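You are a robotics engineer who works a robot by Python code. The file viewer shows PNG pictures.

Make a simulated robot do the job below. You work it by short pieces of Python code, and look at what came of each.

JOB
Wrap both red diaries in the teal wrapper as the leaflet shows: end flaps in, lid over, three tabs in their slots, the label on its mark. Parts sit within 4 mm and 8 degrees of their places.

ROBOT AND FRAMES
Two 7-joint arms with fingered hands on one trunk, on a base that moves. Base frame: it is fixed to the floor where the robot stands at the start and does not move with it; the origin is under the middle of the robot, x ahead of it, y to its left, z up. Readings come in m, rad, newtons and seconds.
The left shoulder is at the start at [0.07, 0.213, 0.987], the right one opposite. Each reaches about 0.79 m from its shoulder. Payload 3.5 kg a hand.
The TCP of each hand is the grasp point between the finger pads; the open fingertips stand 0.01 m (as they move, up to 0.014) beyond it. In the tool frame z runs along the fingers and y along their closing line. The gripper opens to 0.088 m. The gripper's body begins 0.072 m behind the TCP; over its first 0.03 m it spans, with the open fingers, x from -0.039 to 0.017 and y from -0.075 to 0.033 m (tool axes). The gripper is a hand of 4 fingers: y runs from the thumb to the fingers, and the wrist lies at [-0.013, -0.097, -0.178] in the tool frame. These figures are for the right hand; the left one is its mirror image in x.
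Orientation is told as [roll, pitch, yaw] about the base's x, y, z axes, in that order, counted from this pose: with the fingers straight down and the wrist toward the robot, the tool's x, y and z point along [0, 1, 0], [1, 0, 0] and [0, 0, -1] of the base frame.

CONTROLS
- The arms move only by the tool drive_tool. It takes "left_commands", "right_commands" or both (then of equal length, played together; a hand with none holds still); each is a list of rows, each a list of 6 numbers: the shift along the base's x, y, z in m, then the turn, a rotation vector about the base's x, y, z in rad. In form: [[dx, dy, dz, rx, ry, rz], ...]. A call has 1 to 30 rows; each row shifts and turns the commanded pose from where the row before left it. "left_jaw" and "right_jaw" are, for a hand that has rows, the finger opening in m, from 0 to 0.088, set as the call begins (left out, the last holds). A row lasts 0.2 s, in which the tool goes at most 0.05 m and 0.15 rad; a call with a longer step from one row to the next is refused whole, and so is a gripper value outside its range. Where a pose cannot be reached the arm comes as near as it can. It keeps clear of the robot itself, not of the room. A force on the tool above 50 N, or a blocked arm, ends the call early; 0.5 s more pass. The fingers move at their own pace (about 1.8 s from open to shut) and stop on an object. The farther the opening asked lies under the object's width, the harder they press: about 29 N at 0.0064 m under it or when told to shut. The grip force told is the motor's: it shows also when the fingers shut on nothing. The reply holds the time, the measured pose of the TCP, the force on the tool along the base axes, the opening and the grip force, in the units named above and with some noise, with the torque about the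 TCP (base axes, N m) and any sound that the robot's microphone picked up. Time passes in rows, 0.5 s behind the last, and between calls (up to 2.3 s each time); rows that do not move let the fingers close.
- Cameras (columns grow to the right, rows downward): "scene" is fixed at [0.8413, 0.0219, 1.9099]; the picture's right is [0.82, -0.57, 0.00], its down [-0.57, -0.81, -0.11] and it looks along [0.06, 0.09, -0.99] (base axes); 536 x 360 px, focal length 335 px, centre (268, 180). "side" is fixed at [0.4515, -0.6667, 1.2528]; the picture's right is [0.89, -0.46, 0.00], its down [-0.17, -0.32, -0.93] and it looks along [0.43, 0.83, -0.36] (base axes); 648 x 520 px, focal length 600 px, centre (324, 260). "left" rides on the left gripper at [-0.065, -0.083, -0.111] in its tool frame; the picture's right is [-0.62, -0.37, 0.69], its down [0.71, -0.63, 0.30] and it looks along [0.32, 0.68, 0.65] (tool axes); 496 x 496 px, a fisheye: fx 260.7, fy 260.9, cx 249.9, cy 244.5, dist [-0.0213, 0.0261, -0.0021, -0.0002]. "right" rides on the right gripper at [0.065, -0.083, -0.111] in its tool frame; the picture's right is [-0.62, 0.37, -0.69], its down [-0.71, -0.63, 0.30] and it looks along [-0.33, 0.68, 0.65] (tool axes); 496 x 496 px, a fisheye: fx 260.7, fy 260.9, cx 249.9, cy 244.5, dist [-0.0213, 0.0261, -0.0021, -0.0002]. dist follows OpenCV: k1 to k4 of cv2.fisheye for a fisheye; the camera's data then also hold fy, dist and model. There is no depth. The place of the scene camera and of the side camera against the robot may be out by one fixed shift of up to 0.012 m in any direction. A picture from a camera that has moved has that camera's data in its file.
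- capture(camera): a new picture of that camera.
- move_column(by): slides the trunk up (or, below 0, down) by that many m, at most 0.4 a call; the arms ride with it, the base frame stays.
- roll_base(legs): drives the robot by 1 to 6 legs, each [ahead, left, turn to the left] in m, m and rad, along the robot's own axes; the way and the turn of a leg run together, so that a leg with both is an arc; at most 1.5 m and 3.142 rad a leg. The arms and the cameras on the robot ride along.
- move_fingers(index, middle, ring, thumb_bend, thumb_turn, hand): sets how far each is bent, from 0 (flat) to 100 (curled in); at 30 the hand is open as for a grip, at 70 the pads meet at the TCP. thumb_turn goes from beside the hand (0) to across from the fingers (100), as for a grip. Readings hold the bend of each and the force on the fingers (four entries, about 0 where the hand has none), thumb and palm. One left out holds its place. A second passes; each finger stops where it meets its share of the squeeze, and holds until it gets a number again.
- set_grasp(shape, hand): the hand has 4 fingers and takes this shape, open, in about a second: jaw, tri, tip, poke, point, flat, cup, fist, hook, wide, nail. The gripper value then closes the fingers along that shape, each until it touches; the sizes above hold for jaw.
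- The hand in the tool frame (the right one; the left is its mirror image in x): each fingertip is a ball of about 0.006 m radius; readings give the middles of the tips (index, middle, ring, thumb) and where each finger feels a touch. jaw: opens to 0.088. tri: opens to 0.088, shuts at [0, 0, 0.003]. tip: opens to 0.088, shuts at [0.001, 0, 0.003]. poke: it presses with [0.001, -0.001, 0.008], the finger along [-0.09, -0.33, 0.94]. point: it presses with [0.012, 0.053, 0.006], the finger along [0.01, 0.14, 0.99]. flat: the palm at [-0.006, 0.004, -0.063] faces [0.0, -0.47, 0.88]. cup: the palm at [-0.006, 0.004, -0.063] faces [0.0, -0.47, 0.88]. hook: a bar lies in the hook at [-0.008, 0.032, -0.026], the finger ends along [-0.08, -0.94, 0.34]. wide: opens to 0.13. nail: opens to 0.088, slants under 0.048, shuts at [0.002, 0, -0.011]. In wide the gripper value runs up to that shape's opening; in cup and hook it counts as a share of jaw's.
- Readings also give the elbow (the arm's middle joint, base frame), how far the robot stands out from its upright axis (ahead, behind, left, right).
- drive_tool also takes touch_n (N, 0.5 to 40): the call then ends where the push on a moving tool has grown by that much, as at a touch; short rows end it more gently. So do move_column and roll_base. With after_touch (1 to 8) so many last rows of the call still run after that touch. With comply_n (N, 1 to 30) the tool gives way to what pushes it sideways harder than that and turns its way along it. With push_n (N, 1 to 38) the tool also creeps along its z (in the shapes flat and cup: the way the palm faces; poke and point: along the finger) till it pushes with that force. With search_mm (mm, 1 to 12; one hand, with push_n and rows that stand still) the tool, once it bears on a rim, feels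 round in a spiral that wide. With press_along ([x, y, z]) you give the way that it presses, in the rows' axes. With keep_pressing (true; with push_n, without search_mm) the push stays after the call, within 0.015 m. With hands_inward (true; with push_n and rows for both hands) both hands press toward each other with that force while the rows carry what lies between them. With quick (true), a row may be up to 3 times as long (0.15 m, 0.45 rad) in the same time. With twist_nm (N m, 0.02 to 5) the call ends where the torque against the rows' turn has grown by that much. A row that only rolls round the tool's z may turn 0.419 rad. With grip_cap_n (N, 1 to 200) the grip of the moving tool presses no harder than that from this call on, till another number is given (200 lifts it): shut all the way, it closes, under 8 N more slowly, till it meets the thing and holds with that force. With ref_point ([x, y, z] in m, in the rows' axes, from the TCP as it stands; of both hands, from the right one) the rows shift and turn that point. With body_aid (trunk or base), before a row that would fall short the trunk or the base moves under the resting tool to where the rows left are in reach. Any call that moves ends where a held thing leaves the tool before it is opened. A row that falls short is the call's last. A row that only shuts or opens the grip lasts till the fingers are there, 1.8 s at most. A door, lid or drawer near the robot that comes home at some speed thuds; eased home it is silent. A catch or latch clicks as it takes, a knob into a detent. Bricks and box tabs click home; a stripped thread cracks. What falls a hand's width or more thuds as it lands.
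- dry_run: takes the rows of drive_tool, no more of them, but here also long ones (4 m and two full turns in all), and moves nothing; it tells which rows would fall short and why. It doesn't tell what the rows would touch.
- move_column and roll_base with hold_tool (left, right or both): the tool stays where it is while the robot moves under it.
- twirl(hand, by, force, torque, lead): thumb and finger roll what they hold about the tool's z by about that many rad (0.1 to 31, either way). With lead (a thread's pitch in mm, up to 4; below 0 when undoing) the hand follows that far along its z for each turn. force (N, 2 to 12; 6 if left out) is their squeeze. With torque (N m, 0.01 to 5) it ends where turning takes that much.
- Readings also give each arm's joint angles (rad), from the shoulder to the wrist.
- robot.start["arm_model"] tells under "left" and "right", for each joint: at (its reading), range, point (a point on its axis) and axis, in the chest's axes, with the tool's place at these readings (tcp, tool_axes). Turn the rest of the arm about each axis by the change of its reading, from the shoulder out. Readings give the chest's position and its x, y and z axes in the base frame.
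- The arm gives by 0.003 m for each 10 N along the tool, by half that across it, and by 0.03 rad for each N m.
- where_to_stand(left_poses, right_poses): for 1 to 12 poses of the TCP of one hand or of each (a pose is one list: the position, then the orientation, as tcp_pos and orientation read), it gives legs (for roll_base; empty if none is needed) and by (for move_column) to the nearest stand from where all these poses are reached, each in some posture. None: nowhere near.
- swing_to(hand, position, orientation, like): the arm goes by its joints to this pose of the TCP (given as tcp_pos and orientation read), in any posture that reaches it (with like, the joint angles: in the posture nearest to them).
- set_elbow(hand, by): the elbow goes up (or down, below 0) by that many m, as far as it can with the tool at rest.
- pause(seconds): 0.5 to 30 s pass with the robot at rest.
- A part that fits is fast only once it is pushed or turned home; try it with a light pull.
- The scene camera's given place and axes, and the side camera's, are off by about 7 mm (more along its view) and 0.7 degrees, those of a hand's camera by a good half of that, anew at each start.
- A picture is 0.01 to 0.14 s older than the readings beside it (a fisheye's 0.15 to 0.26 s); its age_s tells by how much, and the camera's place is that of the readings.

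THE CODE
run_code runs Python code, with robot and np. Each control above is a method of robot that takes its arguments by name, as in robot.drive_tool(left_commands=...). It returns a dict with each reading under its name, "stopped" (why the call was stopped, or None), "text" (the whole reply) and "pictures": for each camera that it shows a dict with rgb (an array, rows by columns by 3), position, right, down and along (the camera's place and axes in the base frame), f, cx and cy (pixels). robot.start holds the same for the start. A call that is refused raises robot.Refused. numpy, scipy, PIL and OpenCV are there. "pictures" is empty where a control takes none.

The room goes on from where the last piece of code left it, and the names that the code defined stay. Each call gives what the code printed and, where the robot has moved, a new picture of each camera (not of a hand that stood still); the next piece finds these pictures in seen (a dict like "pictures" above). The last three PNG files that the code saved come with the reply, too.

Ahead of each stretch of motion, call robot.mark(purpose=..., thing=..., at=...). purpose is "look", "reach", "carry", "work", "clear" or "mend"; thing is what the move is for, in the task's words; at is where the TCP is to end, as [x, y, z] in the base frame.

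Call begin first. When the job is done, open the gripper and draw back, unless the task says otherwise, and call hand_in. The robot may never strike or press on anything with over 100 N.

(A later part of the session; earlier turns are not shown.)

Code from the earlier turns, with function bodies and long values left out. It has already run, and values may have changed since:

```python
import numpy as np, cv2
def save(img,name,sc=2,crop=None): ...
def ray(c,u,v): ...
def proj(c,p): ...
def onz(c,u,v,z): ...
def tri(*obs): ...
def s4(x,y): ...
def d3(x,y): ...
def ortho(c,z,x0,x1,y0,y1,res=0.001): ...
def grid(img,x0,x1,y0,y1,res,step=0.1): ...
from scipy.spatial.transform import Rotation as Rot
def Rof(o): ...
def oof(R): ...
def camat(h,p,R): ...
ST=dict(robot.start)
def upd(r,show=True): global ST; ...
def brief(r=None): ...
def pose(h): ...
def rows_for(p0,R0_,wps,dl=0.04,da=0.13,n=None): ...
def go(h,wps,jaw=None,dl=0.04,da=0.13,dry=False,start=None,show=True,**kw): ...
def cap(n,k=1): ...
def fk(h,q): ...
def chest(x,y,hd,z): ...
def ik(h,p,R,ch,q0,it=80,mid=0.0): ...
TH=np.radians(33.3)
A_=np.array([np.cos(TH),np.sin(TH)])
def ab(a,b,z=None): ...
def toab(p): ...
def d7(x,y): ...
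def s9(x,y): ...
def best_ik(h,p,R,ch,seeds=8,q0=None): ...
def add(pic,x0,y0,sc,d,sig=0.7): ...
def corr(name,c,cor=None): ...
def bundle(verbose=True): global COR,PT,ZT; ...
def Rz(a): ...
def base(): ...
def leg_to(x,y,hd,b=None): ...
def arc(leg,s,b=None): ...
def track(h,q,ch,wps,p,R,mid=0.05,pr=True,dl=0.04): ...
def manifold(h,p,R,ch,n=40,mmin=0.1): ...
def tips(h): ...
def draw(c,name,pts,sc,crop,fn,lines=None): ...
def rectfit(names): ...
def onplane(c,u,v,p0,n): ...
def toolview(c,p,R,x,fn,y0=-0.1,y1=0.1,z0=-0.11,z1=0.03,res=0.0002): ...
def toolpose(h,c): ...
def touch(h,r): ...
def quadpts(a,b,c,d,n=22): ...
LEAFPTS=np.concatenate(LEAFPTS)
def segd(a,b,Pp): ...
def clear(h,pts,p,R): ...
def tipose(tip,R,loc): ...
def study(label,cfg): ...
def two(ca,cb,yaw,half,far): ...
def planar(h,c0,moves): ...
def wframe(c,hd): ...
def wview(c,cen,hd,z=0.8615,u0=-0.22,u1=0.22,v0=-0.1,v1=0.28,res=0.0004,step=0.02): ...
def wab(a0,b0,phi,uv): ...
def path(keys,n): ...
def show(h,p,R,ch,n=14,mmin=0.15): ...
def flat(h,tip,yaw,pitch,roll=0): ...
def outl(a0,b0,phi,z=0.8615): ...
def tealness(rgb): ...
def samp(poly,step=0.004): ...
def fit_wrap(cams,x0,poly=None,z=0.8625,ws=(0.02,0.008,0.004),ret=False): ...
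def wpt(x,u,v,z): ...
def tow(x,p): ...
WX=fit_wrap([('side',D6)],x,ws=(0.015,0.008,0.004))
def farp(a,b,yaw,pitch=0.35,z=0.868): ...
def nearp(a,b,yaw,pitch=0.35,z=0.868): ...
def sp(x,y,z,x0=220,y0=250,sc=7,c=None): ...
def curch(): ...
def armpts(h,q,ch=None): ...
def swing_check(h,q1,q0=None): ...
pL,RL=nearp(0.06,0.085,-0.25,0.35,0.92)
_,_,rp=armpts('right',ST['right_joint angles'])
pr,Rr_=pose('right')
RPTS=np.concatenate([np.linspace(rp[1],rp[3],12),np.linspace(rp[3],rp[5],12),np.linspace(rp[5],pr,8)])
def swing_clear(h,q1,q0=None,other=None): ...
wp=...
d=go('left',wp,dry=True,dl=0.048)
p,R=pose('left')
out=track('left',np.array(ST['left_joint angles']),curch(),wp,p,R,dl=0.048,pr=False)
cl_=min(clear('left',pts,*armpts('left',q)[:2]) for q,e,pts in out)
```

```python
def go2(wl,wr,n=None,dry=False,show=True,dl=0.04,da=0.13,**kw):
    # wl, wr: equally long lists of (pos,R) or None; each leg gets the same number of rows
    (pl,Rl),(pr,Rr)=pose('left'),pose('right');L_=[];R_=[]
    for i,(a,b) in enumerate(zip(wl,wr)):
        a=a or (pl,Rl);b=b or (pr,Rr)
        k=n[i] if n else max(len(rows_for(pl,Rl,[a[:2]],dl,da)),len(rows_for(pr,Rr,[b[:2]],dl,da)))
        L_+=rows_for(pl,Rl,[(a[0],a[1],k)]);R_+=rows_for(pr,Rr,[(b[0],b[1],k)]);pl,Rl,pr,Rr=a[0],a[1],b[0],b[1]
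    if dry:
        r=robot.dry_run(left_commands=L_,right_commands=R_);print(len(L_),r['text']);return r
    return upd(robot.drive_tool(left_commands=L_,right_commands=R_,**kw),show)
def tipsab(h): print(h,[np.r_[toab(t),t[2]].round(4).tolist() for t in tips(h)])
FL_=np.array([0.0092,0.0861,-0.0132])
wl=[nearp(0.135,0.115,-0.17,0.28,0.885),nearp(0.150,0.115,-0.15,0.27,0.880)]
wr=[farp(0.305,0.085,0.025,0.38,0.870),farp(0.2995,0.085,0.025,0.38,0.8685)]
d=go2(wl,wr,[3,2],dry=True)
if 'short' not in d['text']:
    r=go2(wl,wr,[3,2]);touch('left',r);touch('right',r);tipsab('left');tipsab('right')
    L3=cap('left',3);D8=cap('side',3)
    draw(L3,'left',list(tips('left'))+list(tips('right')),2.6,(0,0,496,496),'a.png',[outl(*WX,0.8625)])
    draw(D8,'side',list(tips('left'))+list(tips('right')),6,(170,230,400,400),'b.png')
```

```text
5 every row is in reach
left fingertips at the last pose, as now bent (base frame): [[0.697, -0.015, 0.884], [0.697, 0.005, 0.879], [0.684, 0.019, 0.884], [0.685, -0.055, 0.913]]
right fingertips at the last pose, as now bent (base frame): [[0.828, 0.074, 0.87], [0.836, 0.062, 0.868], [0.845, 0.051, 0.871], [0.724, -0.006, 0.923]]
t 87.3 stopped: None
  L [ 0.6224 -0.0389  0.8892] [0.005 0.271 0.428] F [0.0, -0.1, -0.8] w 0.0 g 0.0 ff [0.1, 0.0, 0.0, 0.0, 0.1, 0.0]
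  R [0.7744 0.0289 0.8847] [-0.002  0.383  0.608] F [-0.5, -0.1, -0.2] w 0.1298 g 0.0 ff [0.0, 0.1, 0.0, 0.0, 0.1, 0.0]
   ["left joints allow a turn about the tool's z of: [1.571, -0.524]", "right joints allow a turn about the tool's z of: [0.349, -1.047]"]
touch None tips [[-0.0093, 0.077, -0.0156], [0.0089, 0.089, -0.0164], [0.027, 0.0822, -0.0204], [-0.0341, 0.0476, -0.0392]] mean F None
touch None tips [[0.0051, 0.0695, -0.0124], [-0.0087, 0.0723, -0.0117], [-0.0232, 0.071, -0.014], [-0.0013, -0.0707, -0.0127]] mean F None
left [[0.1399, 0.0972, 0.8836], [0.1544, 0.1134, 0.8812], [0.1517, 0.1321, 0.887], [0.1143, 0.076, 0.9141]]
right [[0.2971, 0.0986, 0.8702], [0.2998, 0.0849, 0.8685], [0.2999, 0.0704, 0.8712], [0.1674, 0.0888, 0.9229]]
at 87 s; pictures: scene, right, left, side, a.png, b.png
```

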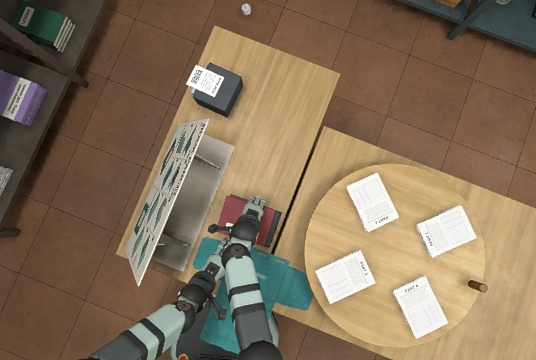

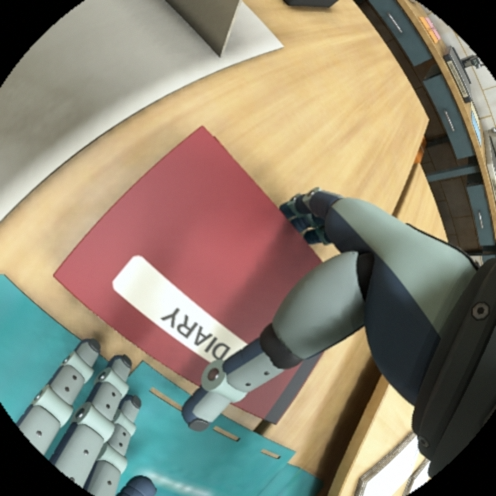

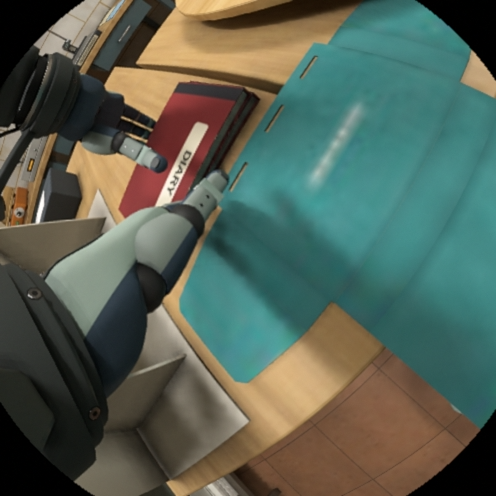

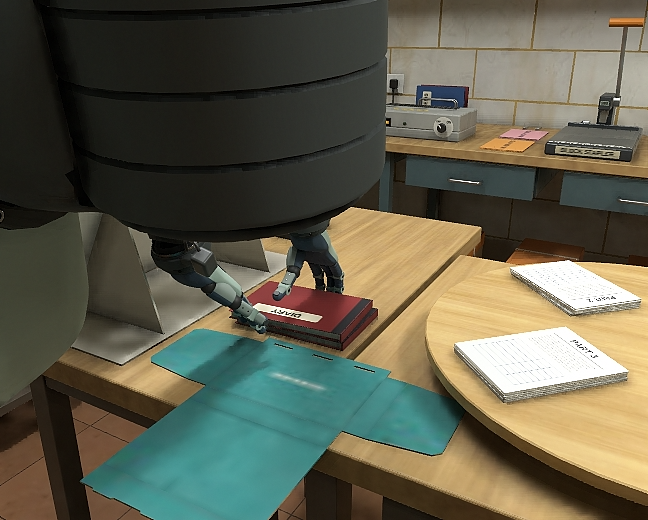

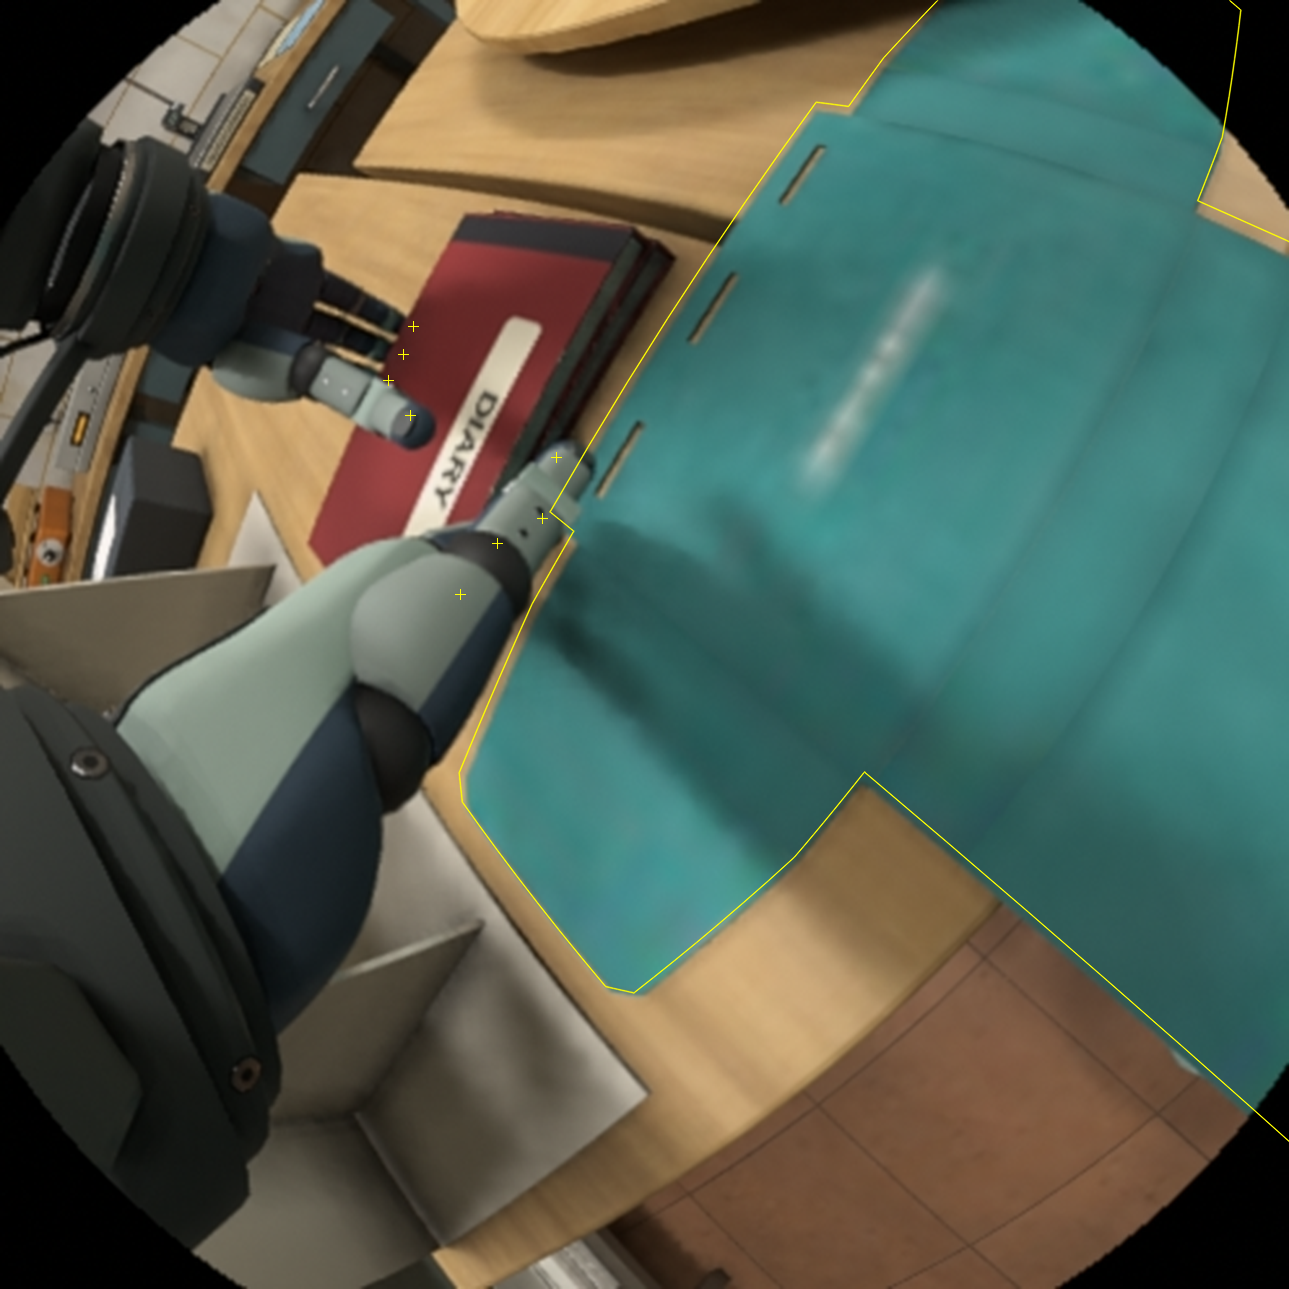

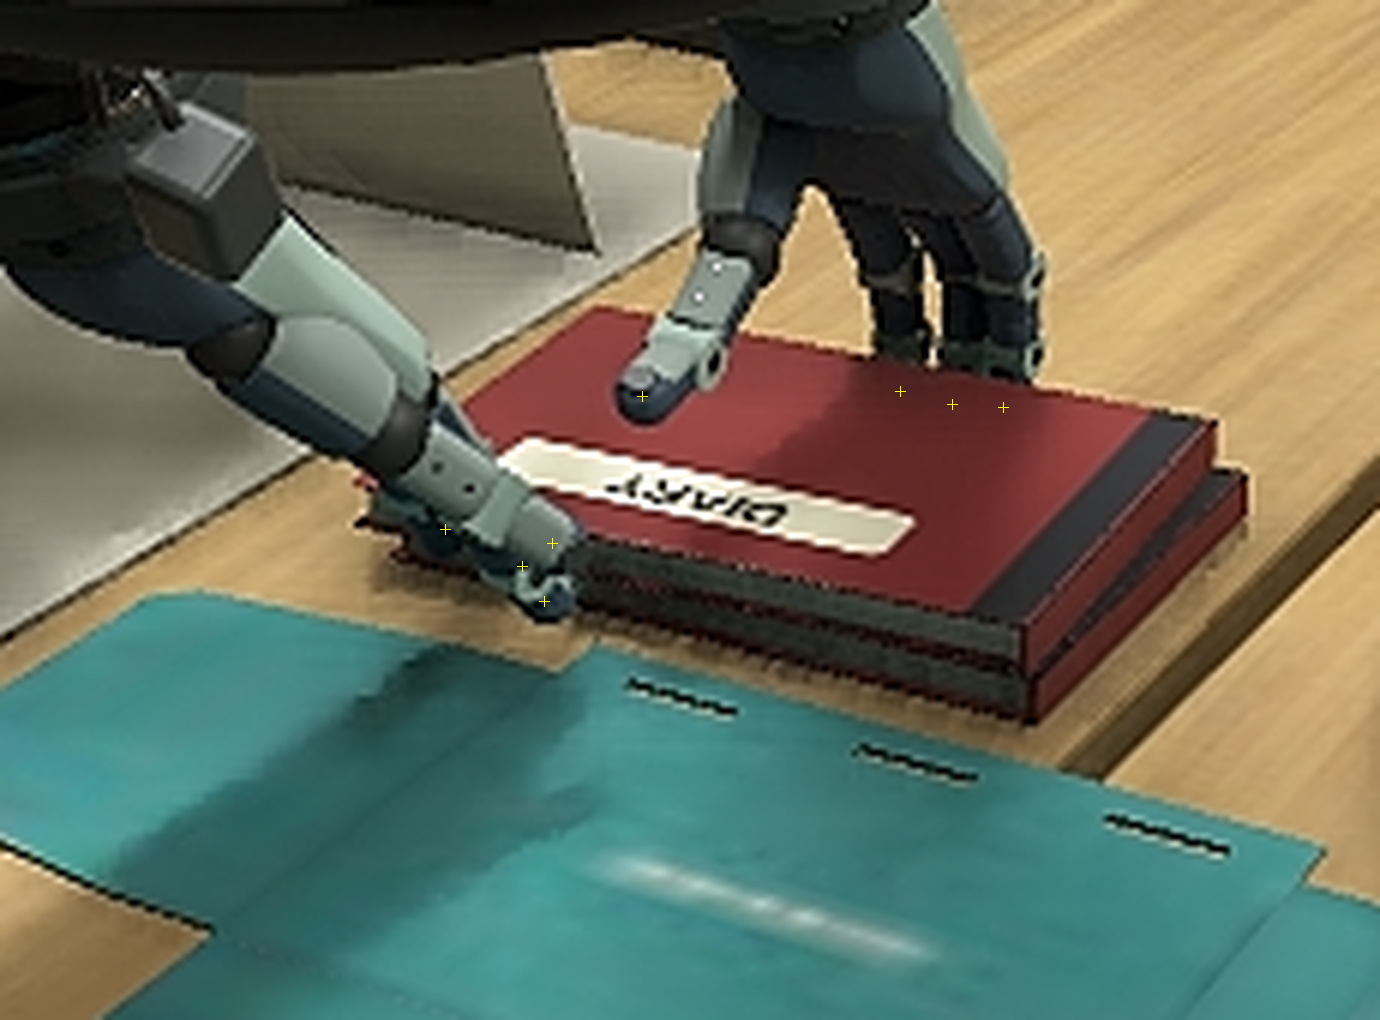

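```python
import inspect
print(ST.keys())
print(tipsab('left')); print(tipsab('right'))
```

```text
dict_keys(['stopped', 'text', 't', 'left_tcp_pos', 'left_orientation', 'left_contact_force', 'left_wrist_torque', 'left_width', 'left_gripper_force', 'left_shape', 'left_bend', 'left_finger forces', 'left_fingertips', 'left_joint angles', 'left_elbow', 'right_tcp_pos', 'right_orientation', 'right_contact_force', 'right_wrist_torque', 'right_width', 'right_gripper_force', 'right_shape', 'right_bend', 'right_finger forces', 'right_fingertips', 'right_joint angles', 'right_elbow', 'trunk travel left (down, up)', 'robot x, y, heading', 'stands out', 'chest position', 'chest axes', 'pictures', 'arm_model', "left joints allow a turn about the tool's z of", 'cut short', "right joints allow a turn about the tool's z of", 'left_mean force', 'right_mean force', 'right_touch', 'stopped in row 4 (right hand)', 'taken', 'stopped in row 1 (right hand)'])
left [[0.1399, 0.0972, 0.8836], [0.1544, 0.1134, 0.8812], [0.1517, 0.1321, 0.887], [0.1143, 0.076, 0.9141]]
None
right [[0.2971, 0.0986, 0.8702], [0.2998, 0.0849, 0.8685], [0.2999, 0.0704, 0.8712], [0.1674, 0.0888, 0.9229]]
None
at 87 s; pictures: none, as the robot has not moved
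```

```python
cs=cap('side',3);cl=cap('left');cr=cap('right');cc=cap('scene',2)
save(cs['rgb'],'/tmp/s.png',2)
save(np.hstack([cl['rgb'],cr['rgb']]),'/tmp/h.png',1.5)
save(cc['rgb'],'/tmp/c.png',2.5)
print(ST['text'])
```

```text
t: 87.3
left_tcp_pos: [0.6224, -0.0389, 0.8892]
left_orientation: [0.005, 0.271, 0.428]
left_contact_force: [0.0, -0.1, -0.8]
left_wrist_torque: [-0.02, -0.01, 0.0]
left_width: 0.0
left_gripper_force: 0.0
left_shape: flat
left_bend: [3.0, 0.0, 0.0, 32.0, 0.0]
left_finger forces: [0.1, 0.0, 0.0, 0.0, 0.1, 0.0]
left_fingertips: [[-0.0093, 0.077, -0.0156], [0.0089, 0.089, -0.0164], [0.027, 0.0822, -0.0204], [-0.0341, 0.0476, -0.0392]]
left_joint angles: [2.025, -0.227, 0.504, 1.677, 0.333, 0.033, -0.136]
left_elbow: [0.4251, -0.0403, 1.3389]
right_tcp_pos: [0.7744, 0.0289, 0.8847]
right_orientation: [-0.002, 0.383, 0.608]
right_contact_force: [-0.5, -0.1, -0.2]
right_wrist_torque: [0.04, 0.01, -0.01]
right_width: 0.1298
right_gripper_force: 0.0
right_shape: wide
right_bend: [14.0, 15.0, 12.0, 0.0, 100.0]
right_finger forces: [0.0, 0.1, 0.0, 0.0, 0.1, 0.0]
right_fingertips: [[0.0051, 0.0695, -0.0124], [-0.0087, 0.0723, -0.0117], [-0.0232, 0.071, -0.014], [-0.0013, -0.0707, -0.0127]]
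right_joint angles: [1.714, -0.169, 0.311, 0.846, 0.473, -0.56, 0.115]
right_elbow: [0.6567, -0.2134, 1.2487]
left joints allow a turn about the tool's z of: [1.571, -0.524]
right joints allow a turn about the tool's z of: [0.349, -1.047]
trunk travel left (down, up): [-0.801, 0.039]
robot x, y, heading: [0.3068, -0.3855, 0.862]
stands out: [0.705, 0.265, 0.276, 0.274]
chest position: [0.3096, -0.3821, 1.2372]
chest axes: [[0.6503, 0.7597, -0.0041], [-0.7597, 0.6503, 0.0003], [0.0028, 0.0029, 1.0]]
at 87 s; pictures: s.png, h.png, c.png
```

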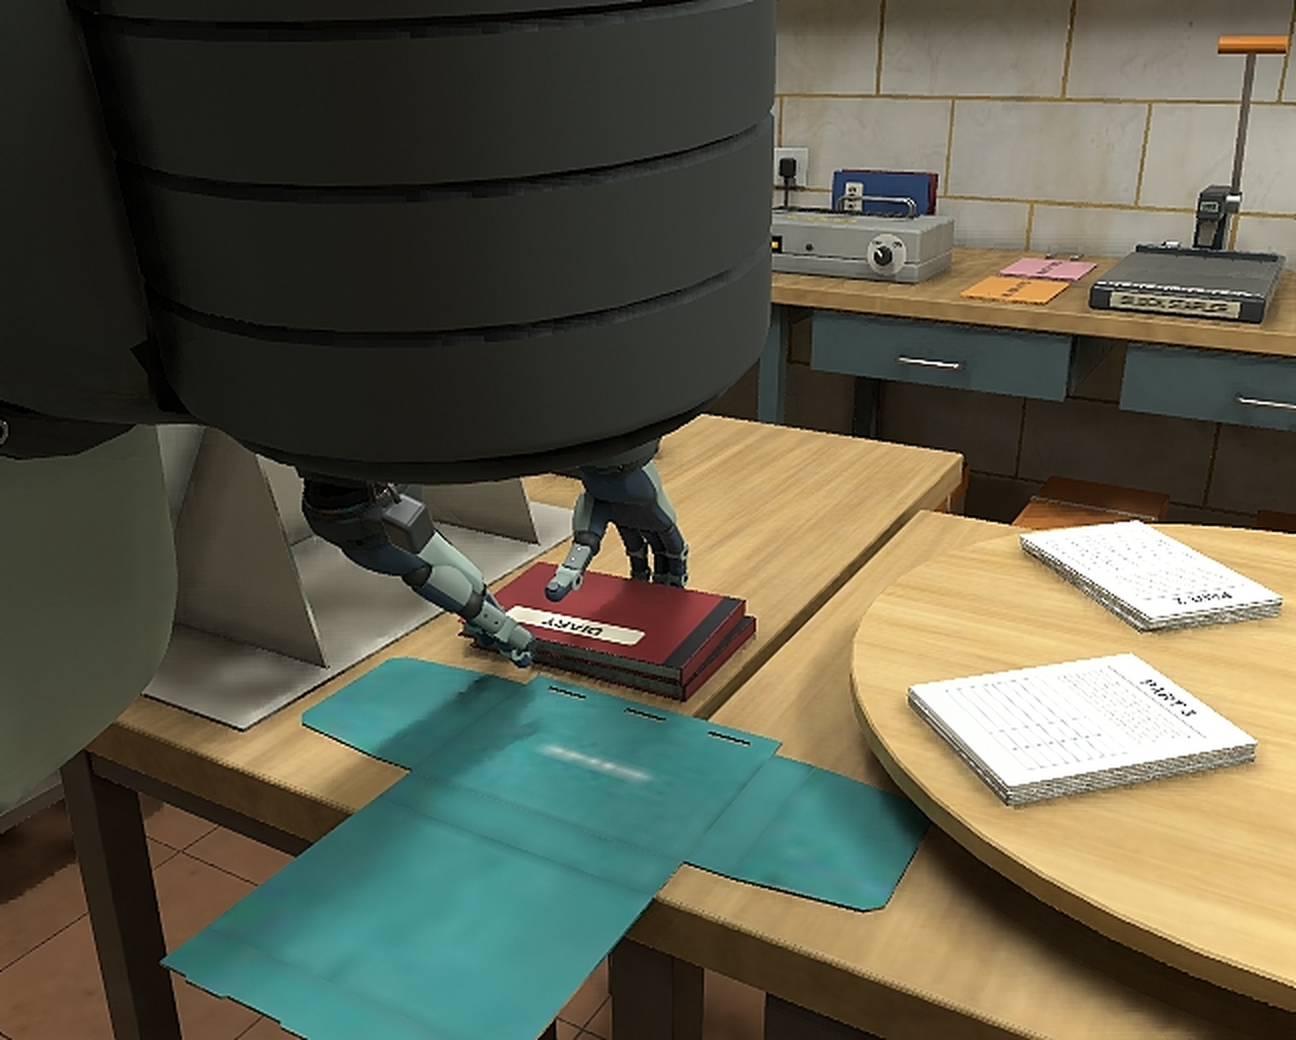

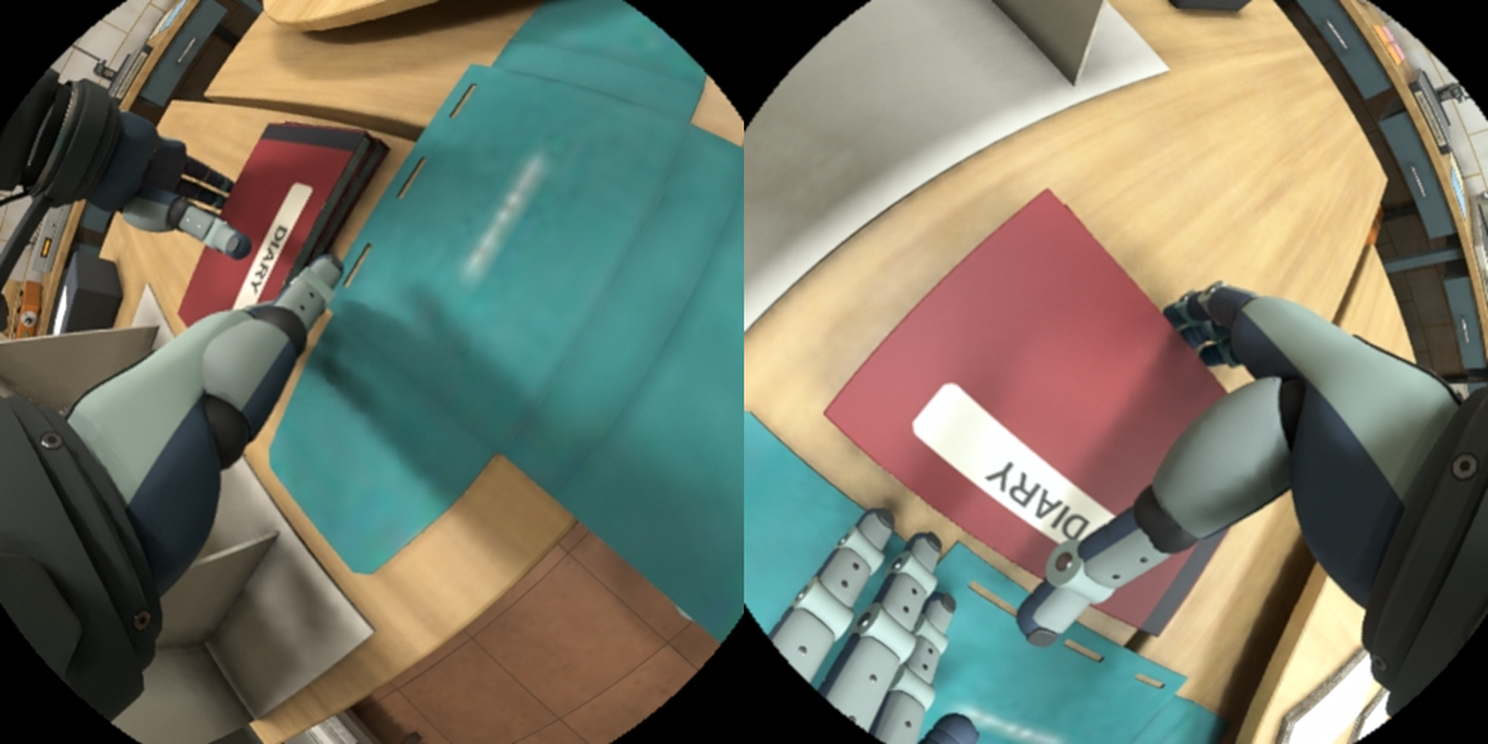

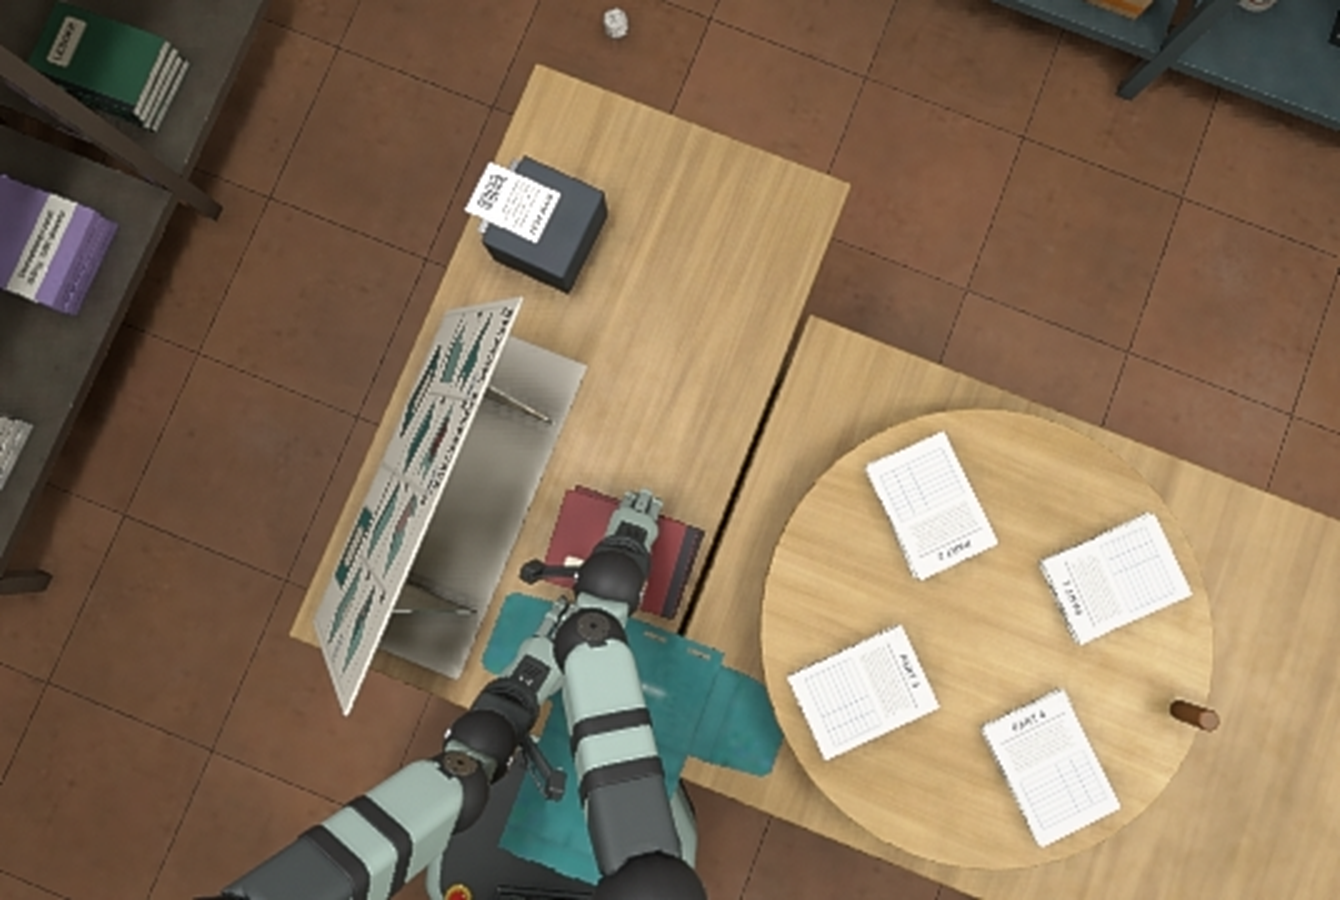

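```python
FL_=np.array([0.0089,0.089,-0.0164])
p,R=pose('left')
t0=tips('left')[1]
q1=p+(ab(0.157,0.1134,0.8785)-t0); q2=p+(ab(0.1705,0.1115,0.878)-t0)
robot.mark(purpose='work',thing='upper red diary',at=[float(x) for x in q2])
r=go('left',[(q1,R,1),(q2,R,3)])
tipsab('left');touch('left',r)
cs=cap('side',3);cr=cap('right',2)
save(cs['rgb'],'/tmp/s.png',6,(210,260,410,380));save(cr['rgb'],'/tmp/h.png',2.2)
```

```text
t 88.6 stopped: None
  L [ 0.6356 -0.0327  0.8852] [0.005 0.271 0.43 ] F [-0.5, -0.5, -0.4] w 0.0 g 0.0 ff [0.0, 0.3, 0.0, 0.0, 0.0, 0.0]
  R [0.7738 0.0306 0.884 ] [-0.002  0.383  0.608] F [0.9, 0.7, -0.1] w 0.1298 g 0.0 ff [0.1, 0.1, 0.0, 0.0, 0.0, 0.1]
   ["left joints allow a turn about the tool's z of: [1.396, -0.349]"]
left [[0.1544, 0.0953, 0.8796], [0.1677, 0.1112, 0.8779], [0.1661, 0.1302, 0.883], [0.1289, 0.074, 0.9101]]
touch [None, [0.0119, 0.0943, -0.0145], None, None] tips [[-0.0093, 0.077, -0.0156], [0.0084, 0.0878, -0.0168], [0.027, 0.0822, -0.0204], [-0.0341, 0.0476, -0.0392]] mean F None
at 89 s; pictures: scene, left, side, s.png, h.png
```

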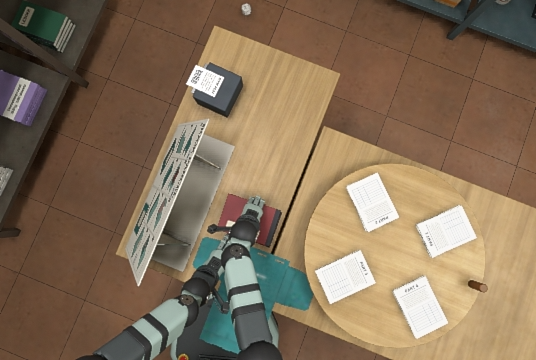

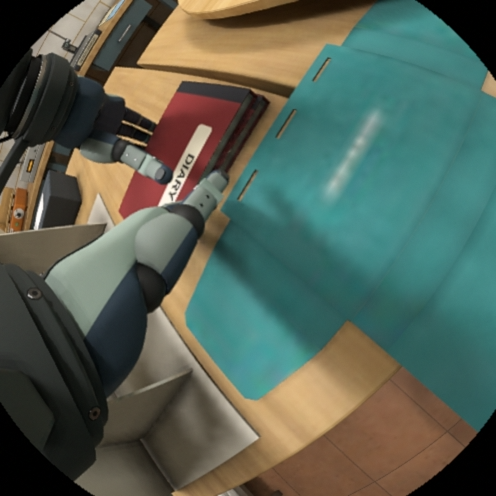

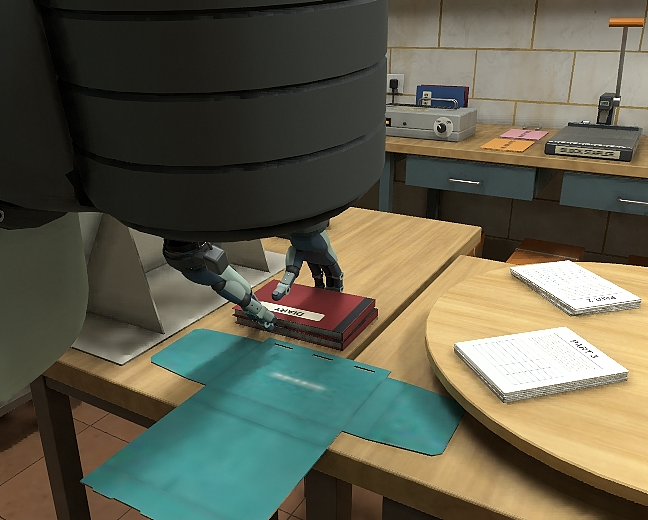

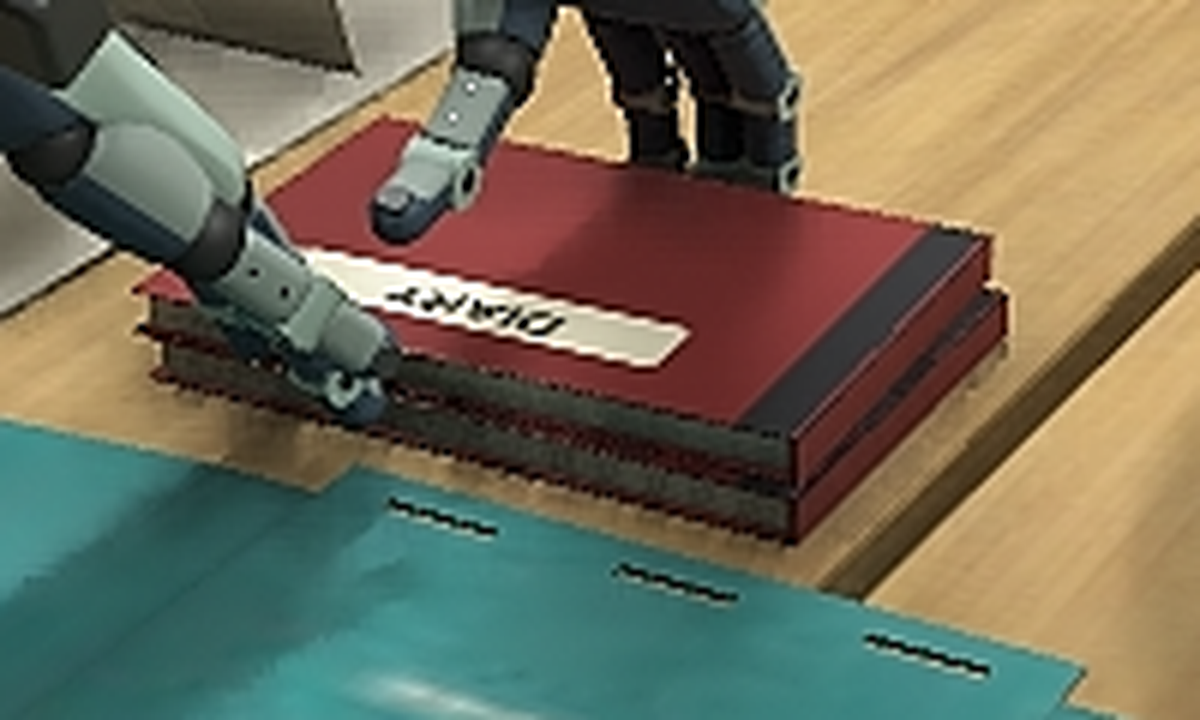

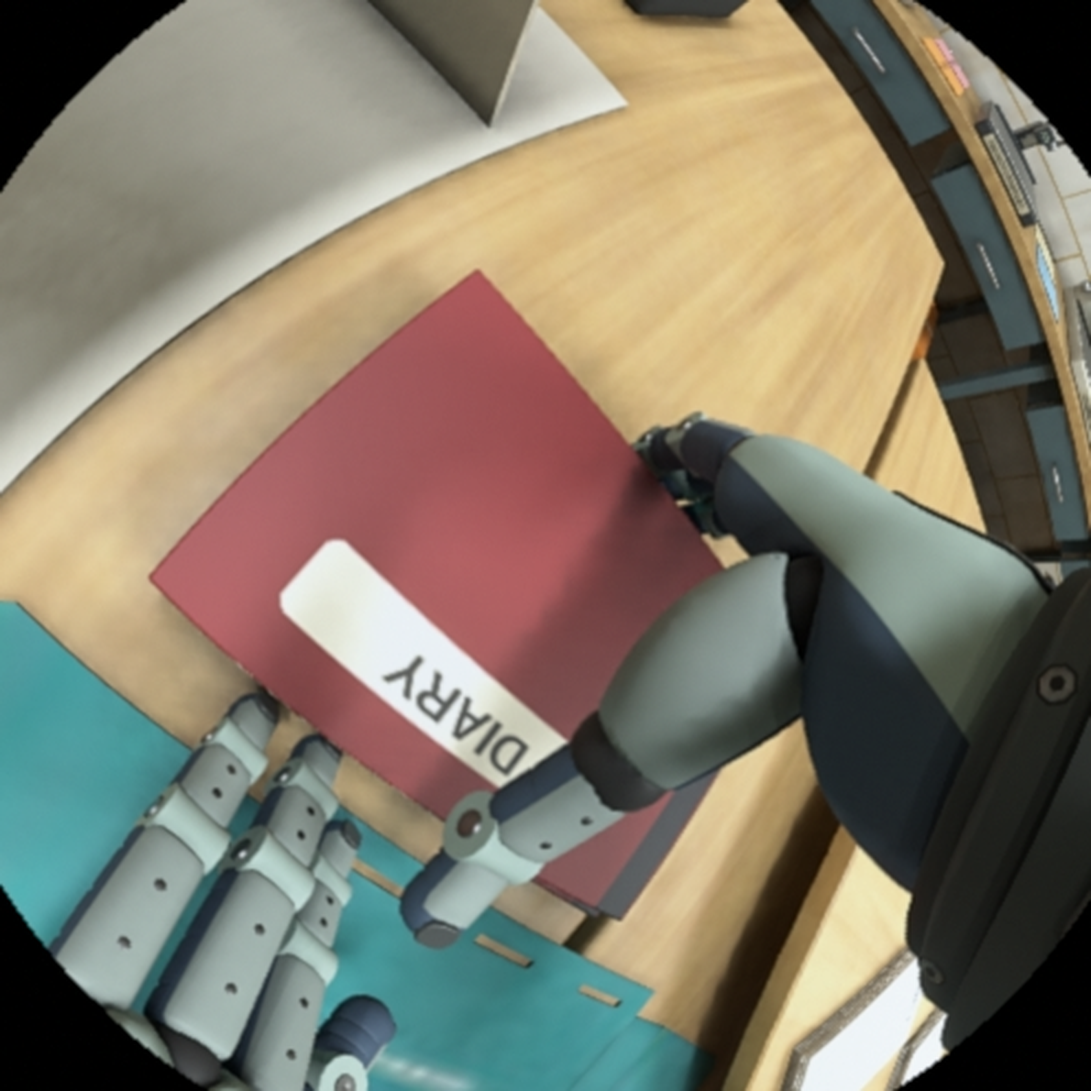

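```python
dc=corr('side',cs)
S=lambda x,y,z: sp(x,y,z,210,260,6,dc)
for n,(x,y,z) in dict(uNR=(797,437,.8858),uFR=(992,238,.8858),uFL=(385,116,.8858),uNL=(133,290,.8858),lNR=(797,490,.8734),lFR=(1008,293,.8734),bNR=(795,543,.861),bNL=(148,375,.861),bFR=(1006,342,.861),mNL=(133,331,.8734)).items(): print(n,S(x,y,z).round(4))
save(cs['rgb'],'/tmp/s.png',16,(325,290,385,355))
save(cs['rgb'],'/tmp/s2.png',16,(225,295,285,335))
```

```text
uNR [ 0.1822 -0.0005]
uFR [0.2935 0.0054]
uFL [0.284  0.1727]
uNL [0.17   0.1662]
lNR [ 0.1817 -0.001 ]
lFR [ 0.2916 -0.0001]
bNR [ 0.1808 -0.0011]
bNL [0.1755 0.1677]
bFR [ 0.2904 -0.0006]
mNL [0.1727 0.1691]
at 89 s; pictures: s.png, s2.png
```

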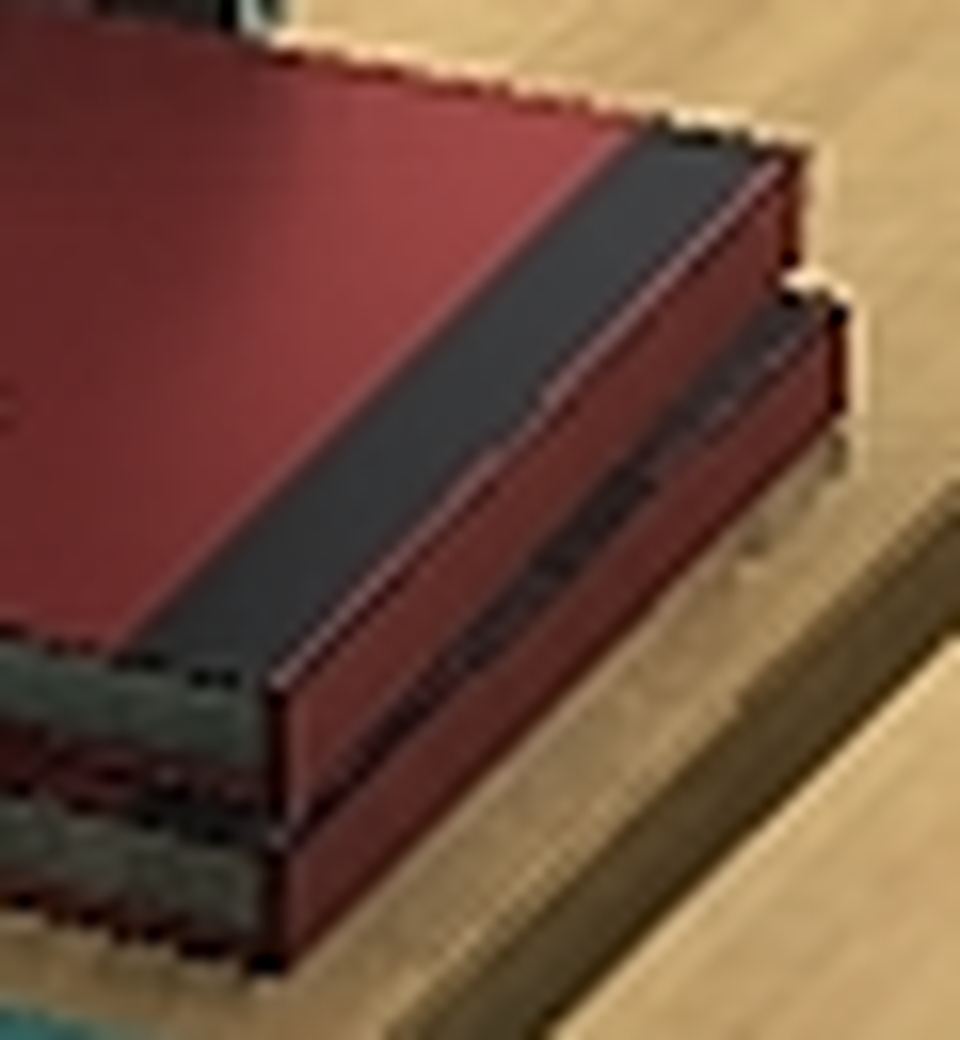

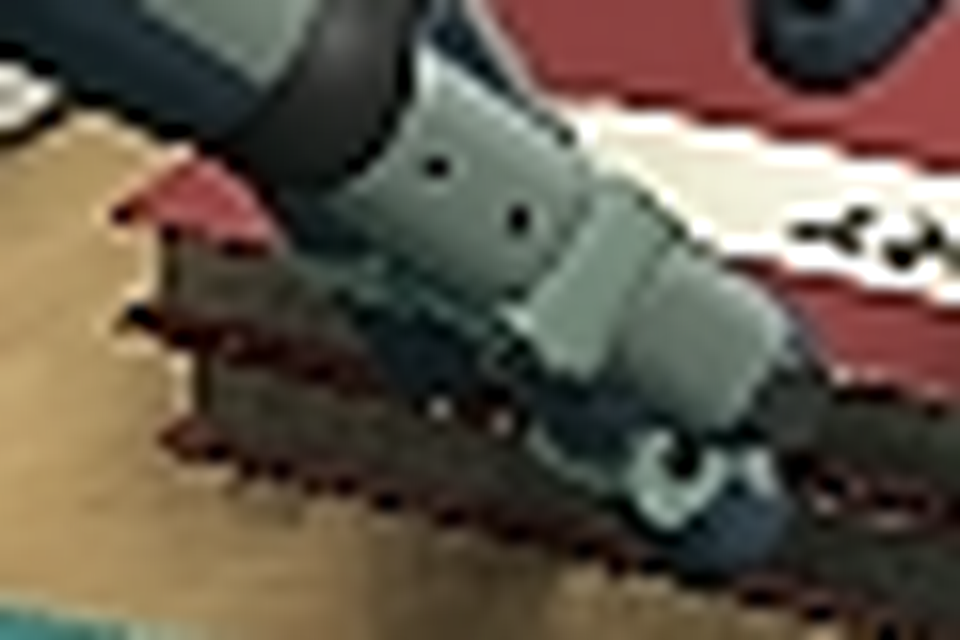

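```python
def chk(h,wps):
    q=np.array(ST[h+'_joint angles']);p,R=pose(h);ch=curch()
    _,_,pts=armpts(h,q);print('now clr %.3f'%clear(h,pts,p,R))
    for w in wps:
        Q=R if w[1] is None else w[1]
        o=track(h,q,ch,[(w[0],Q)],p,R,pr=False);q,e,pts=o[-1];p,R=np.array(w[0]),Q
        print(' err %.4f'%max(x[1] for x in o),q.round(2),'clr %.3f'%clear(h,pts,p,R),'elbow',np.r_[toab(pts[3]),pts[3][2]].round(3),'wrist',np.r_[toab(pts[5]),pts[5][2]].round(3))
p,R=pose('left')
def ltip(a,b,z,R): return ab(a,b,z)-R@FL_,R
wps=[ltip(0.163,0.118,0.877,R),ltip(0.162,0.146,0.876,R),ltip(0.172,0.146,0.876,R),ltip(0.164,0.140,0.875,R),ltip(0.165,0.085,0.8685,R)]
chk('left',wps)
```

```text
now clr 0.054
 err 0.0000 [ 2.   -0.22  0.49  1.62  0.32  0.   -0.16] clr 0.048 elbow [-0.099  0.225  1.332] wrist [0.029 0.141 1.082]
 err 0.0000 [ 2.   -0.17  0.45  1.65  0.28  0.02 -0.21] clr 0.024 elbow [-0.1    0.244  1.334] wrist [0.028 0.169 1.081]
 err 0.0000 [ 1.99 -0.17  0.44  1.6   0.28 -0.01 -0.22] clr 0.023 elbow [-0.099  0.242  1.33 ] wrist [0.038 0.169 1.081]
 err 0.0002 [ 2.   -0.18  0.45  1.64  0.29  0.01 -0.2 ] clr 0.029 elbow [-0.099  0.24   1.332] wrist [0.03  0.163 1.08 ]
 err 0.0000 [ 1.96 -0.3   0.52  1.56  0.36 -0.01 -0.11] clr 0.074 elbow [-0.096  0.203  1.319] wrist [0.031 0.108 1.074]
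at 89 s; pictures: none, as the robot has not moved
```

```python
p,R=pose('left');RL0=R.copy()
R2=Rot.from_rotvec(np.r_[A_,0]*0.06).as_matrix()@R
wps=[ltip(0.163,0.120,0.877,R)+(1,),ltip(0.1625,0.146,0.876,R2)+(2,),ltip(0.171,0.146,0.876,R2)+(3,)]
robot.mark(purpose='work',thing='upper red diary',at=[float(x) for x in wps[-1][0]])
r=go('left',wps)
tipsab('left');touch('left',r)
cs=cap('side',3);cr=cap('right',2)
save(cs['rgb'],'/tmp/s.png',6,(210,260,410,380));save(cr['rgb'],'/tmp/h.png',2.2)
```

```text
t 90.2 stopped: None
  L [ 0.6176 -0.0035  0.8842] [0.067 0.274 0.445] F [-2.2, -2.2, 1.5] w 0.0 g 0.1 ff [0.0, 3.0, 0.0, 0.1, 0.0, 0.0]
  R [0.7743 0.0302 0.8844] [-0.002  0.383  0.606] F [0.9, -0.6, -0.6] w 0.1298 g 0.1 ff [1.1, 0.4, 0.1, 0.0, 0.1, 0.1]
   ["left joints allow a turn about the tool's z of: [1.745, -0.524]"]
left [[0.1554, 0.1298, 0.8777], [0.1681, 0.1468, 0.8742], [0.1672, 0.1645, 0.8833], [0.1296, 0.1068, 0.9068]]
touch [None, [0.0126, 0.0939, -0.014], None, None] tips [[-0.0093, 0.077, -0.0156], [0.0092, 0.0879, -0.0137], [0.027, 0.0822, -0.0204], [-0.0341, 0.0476, -0.0392]] mean F None
at 90 s; pictures: scene, left, side, s.png, h.png
```

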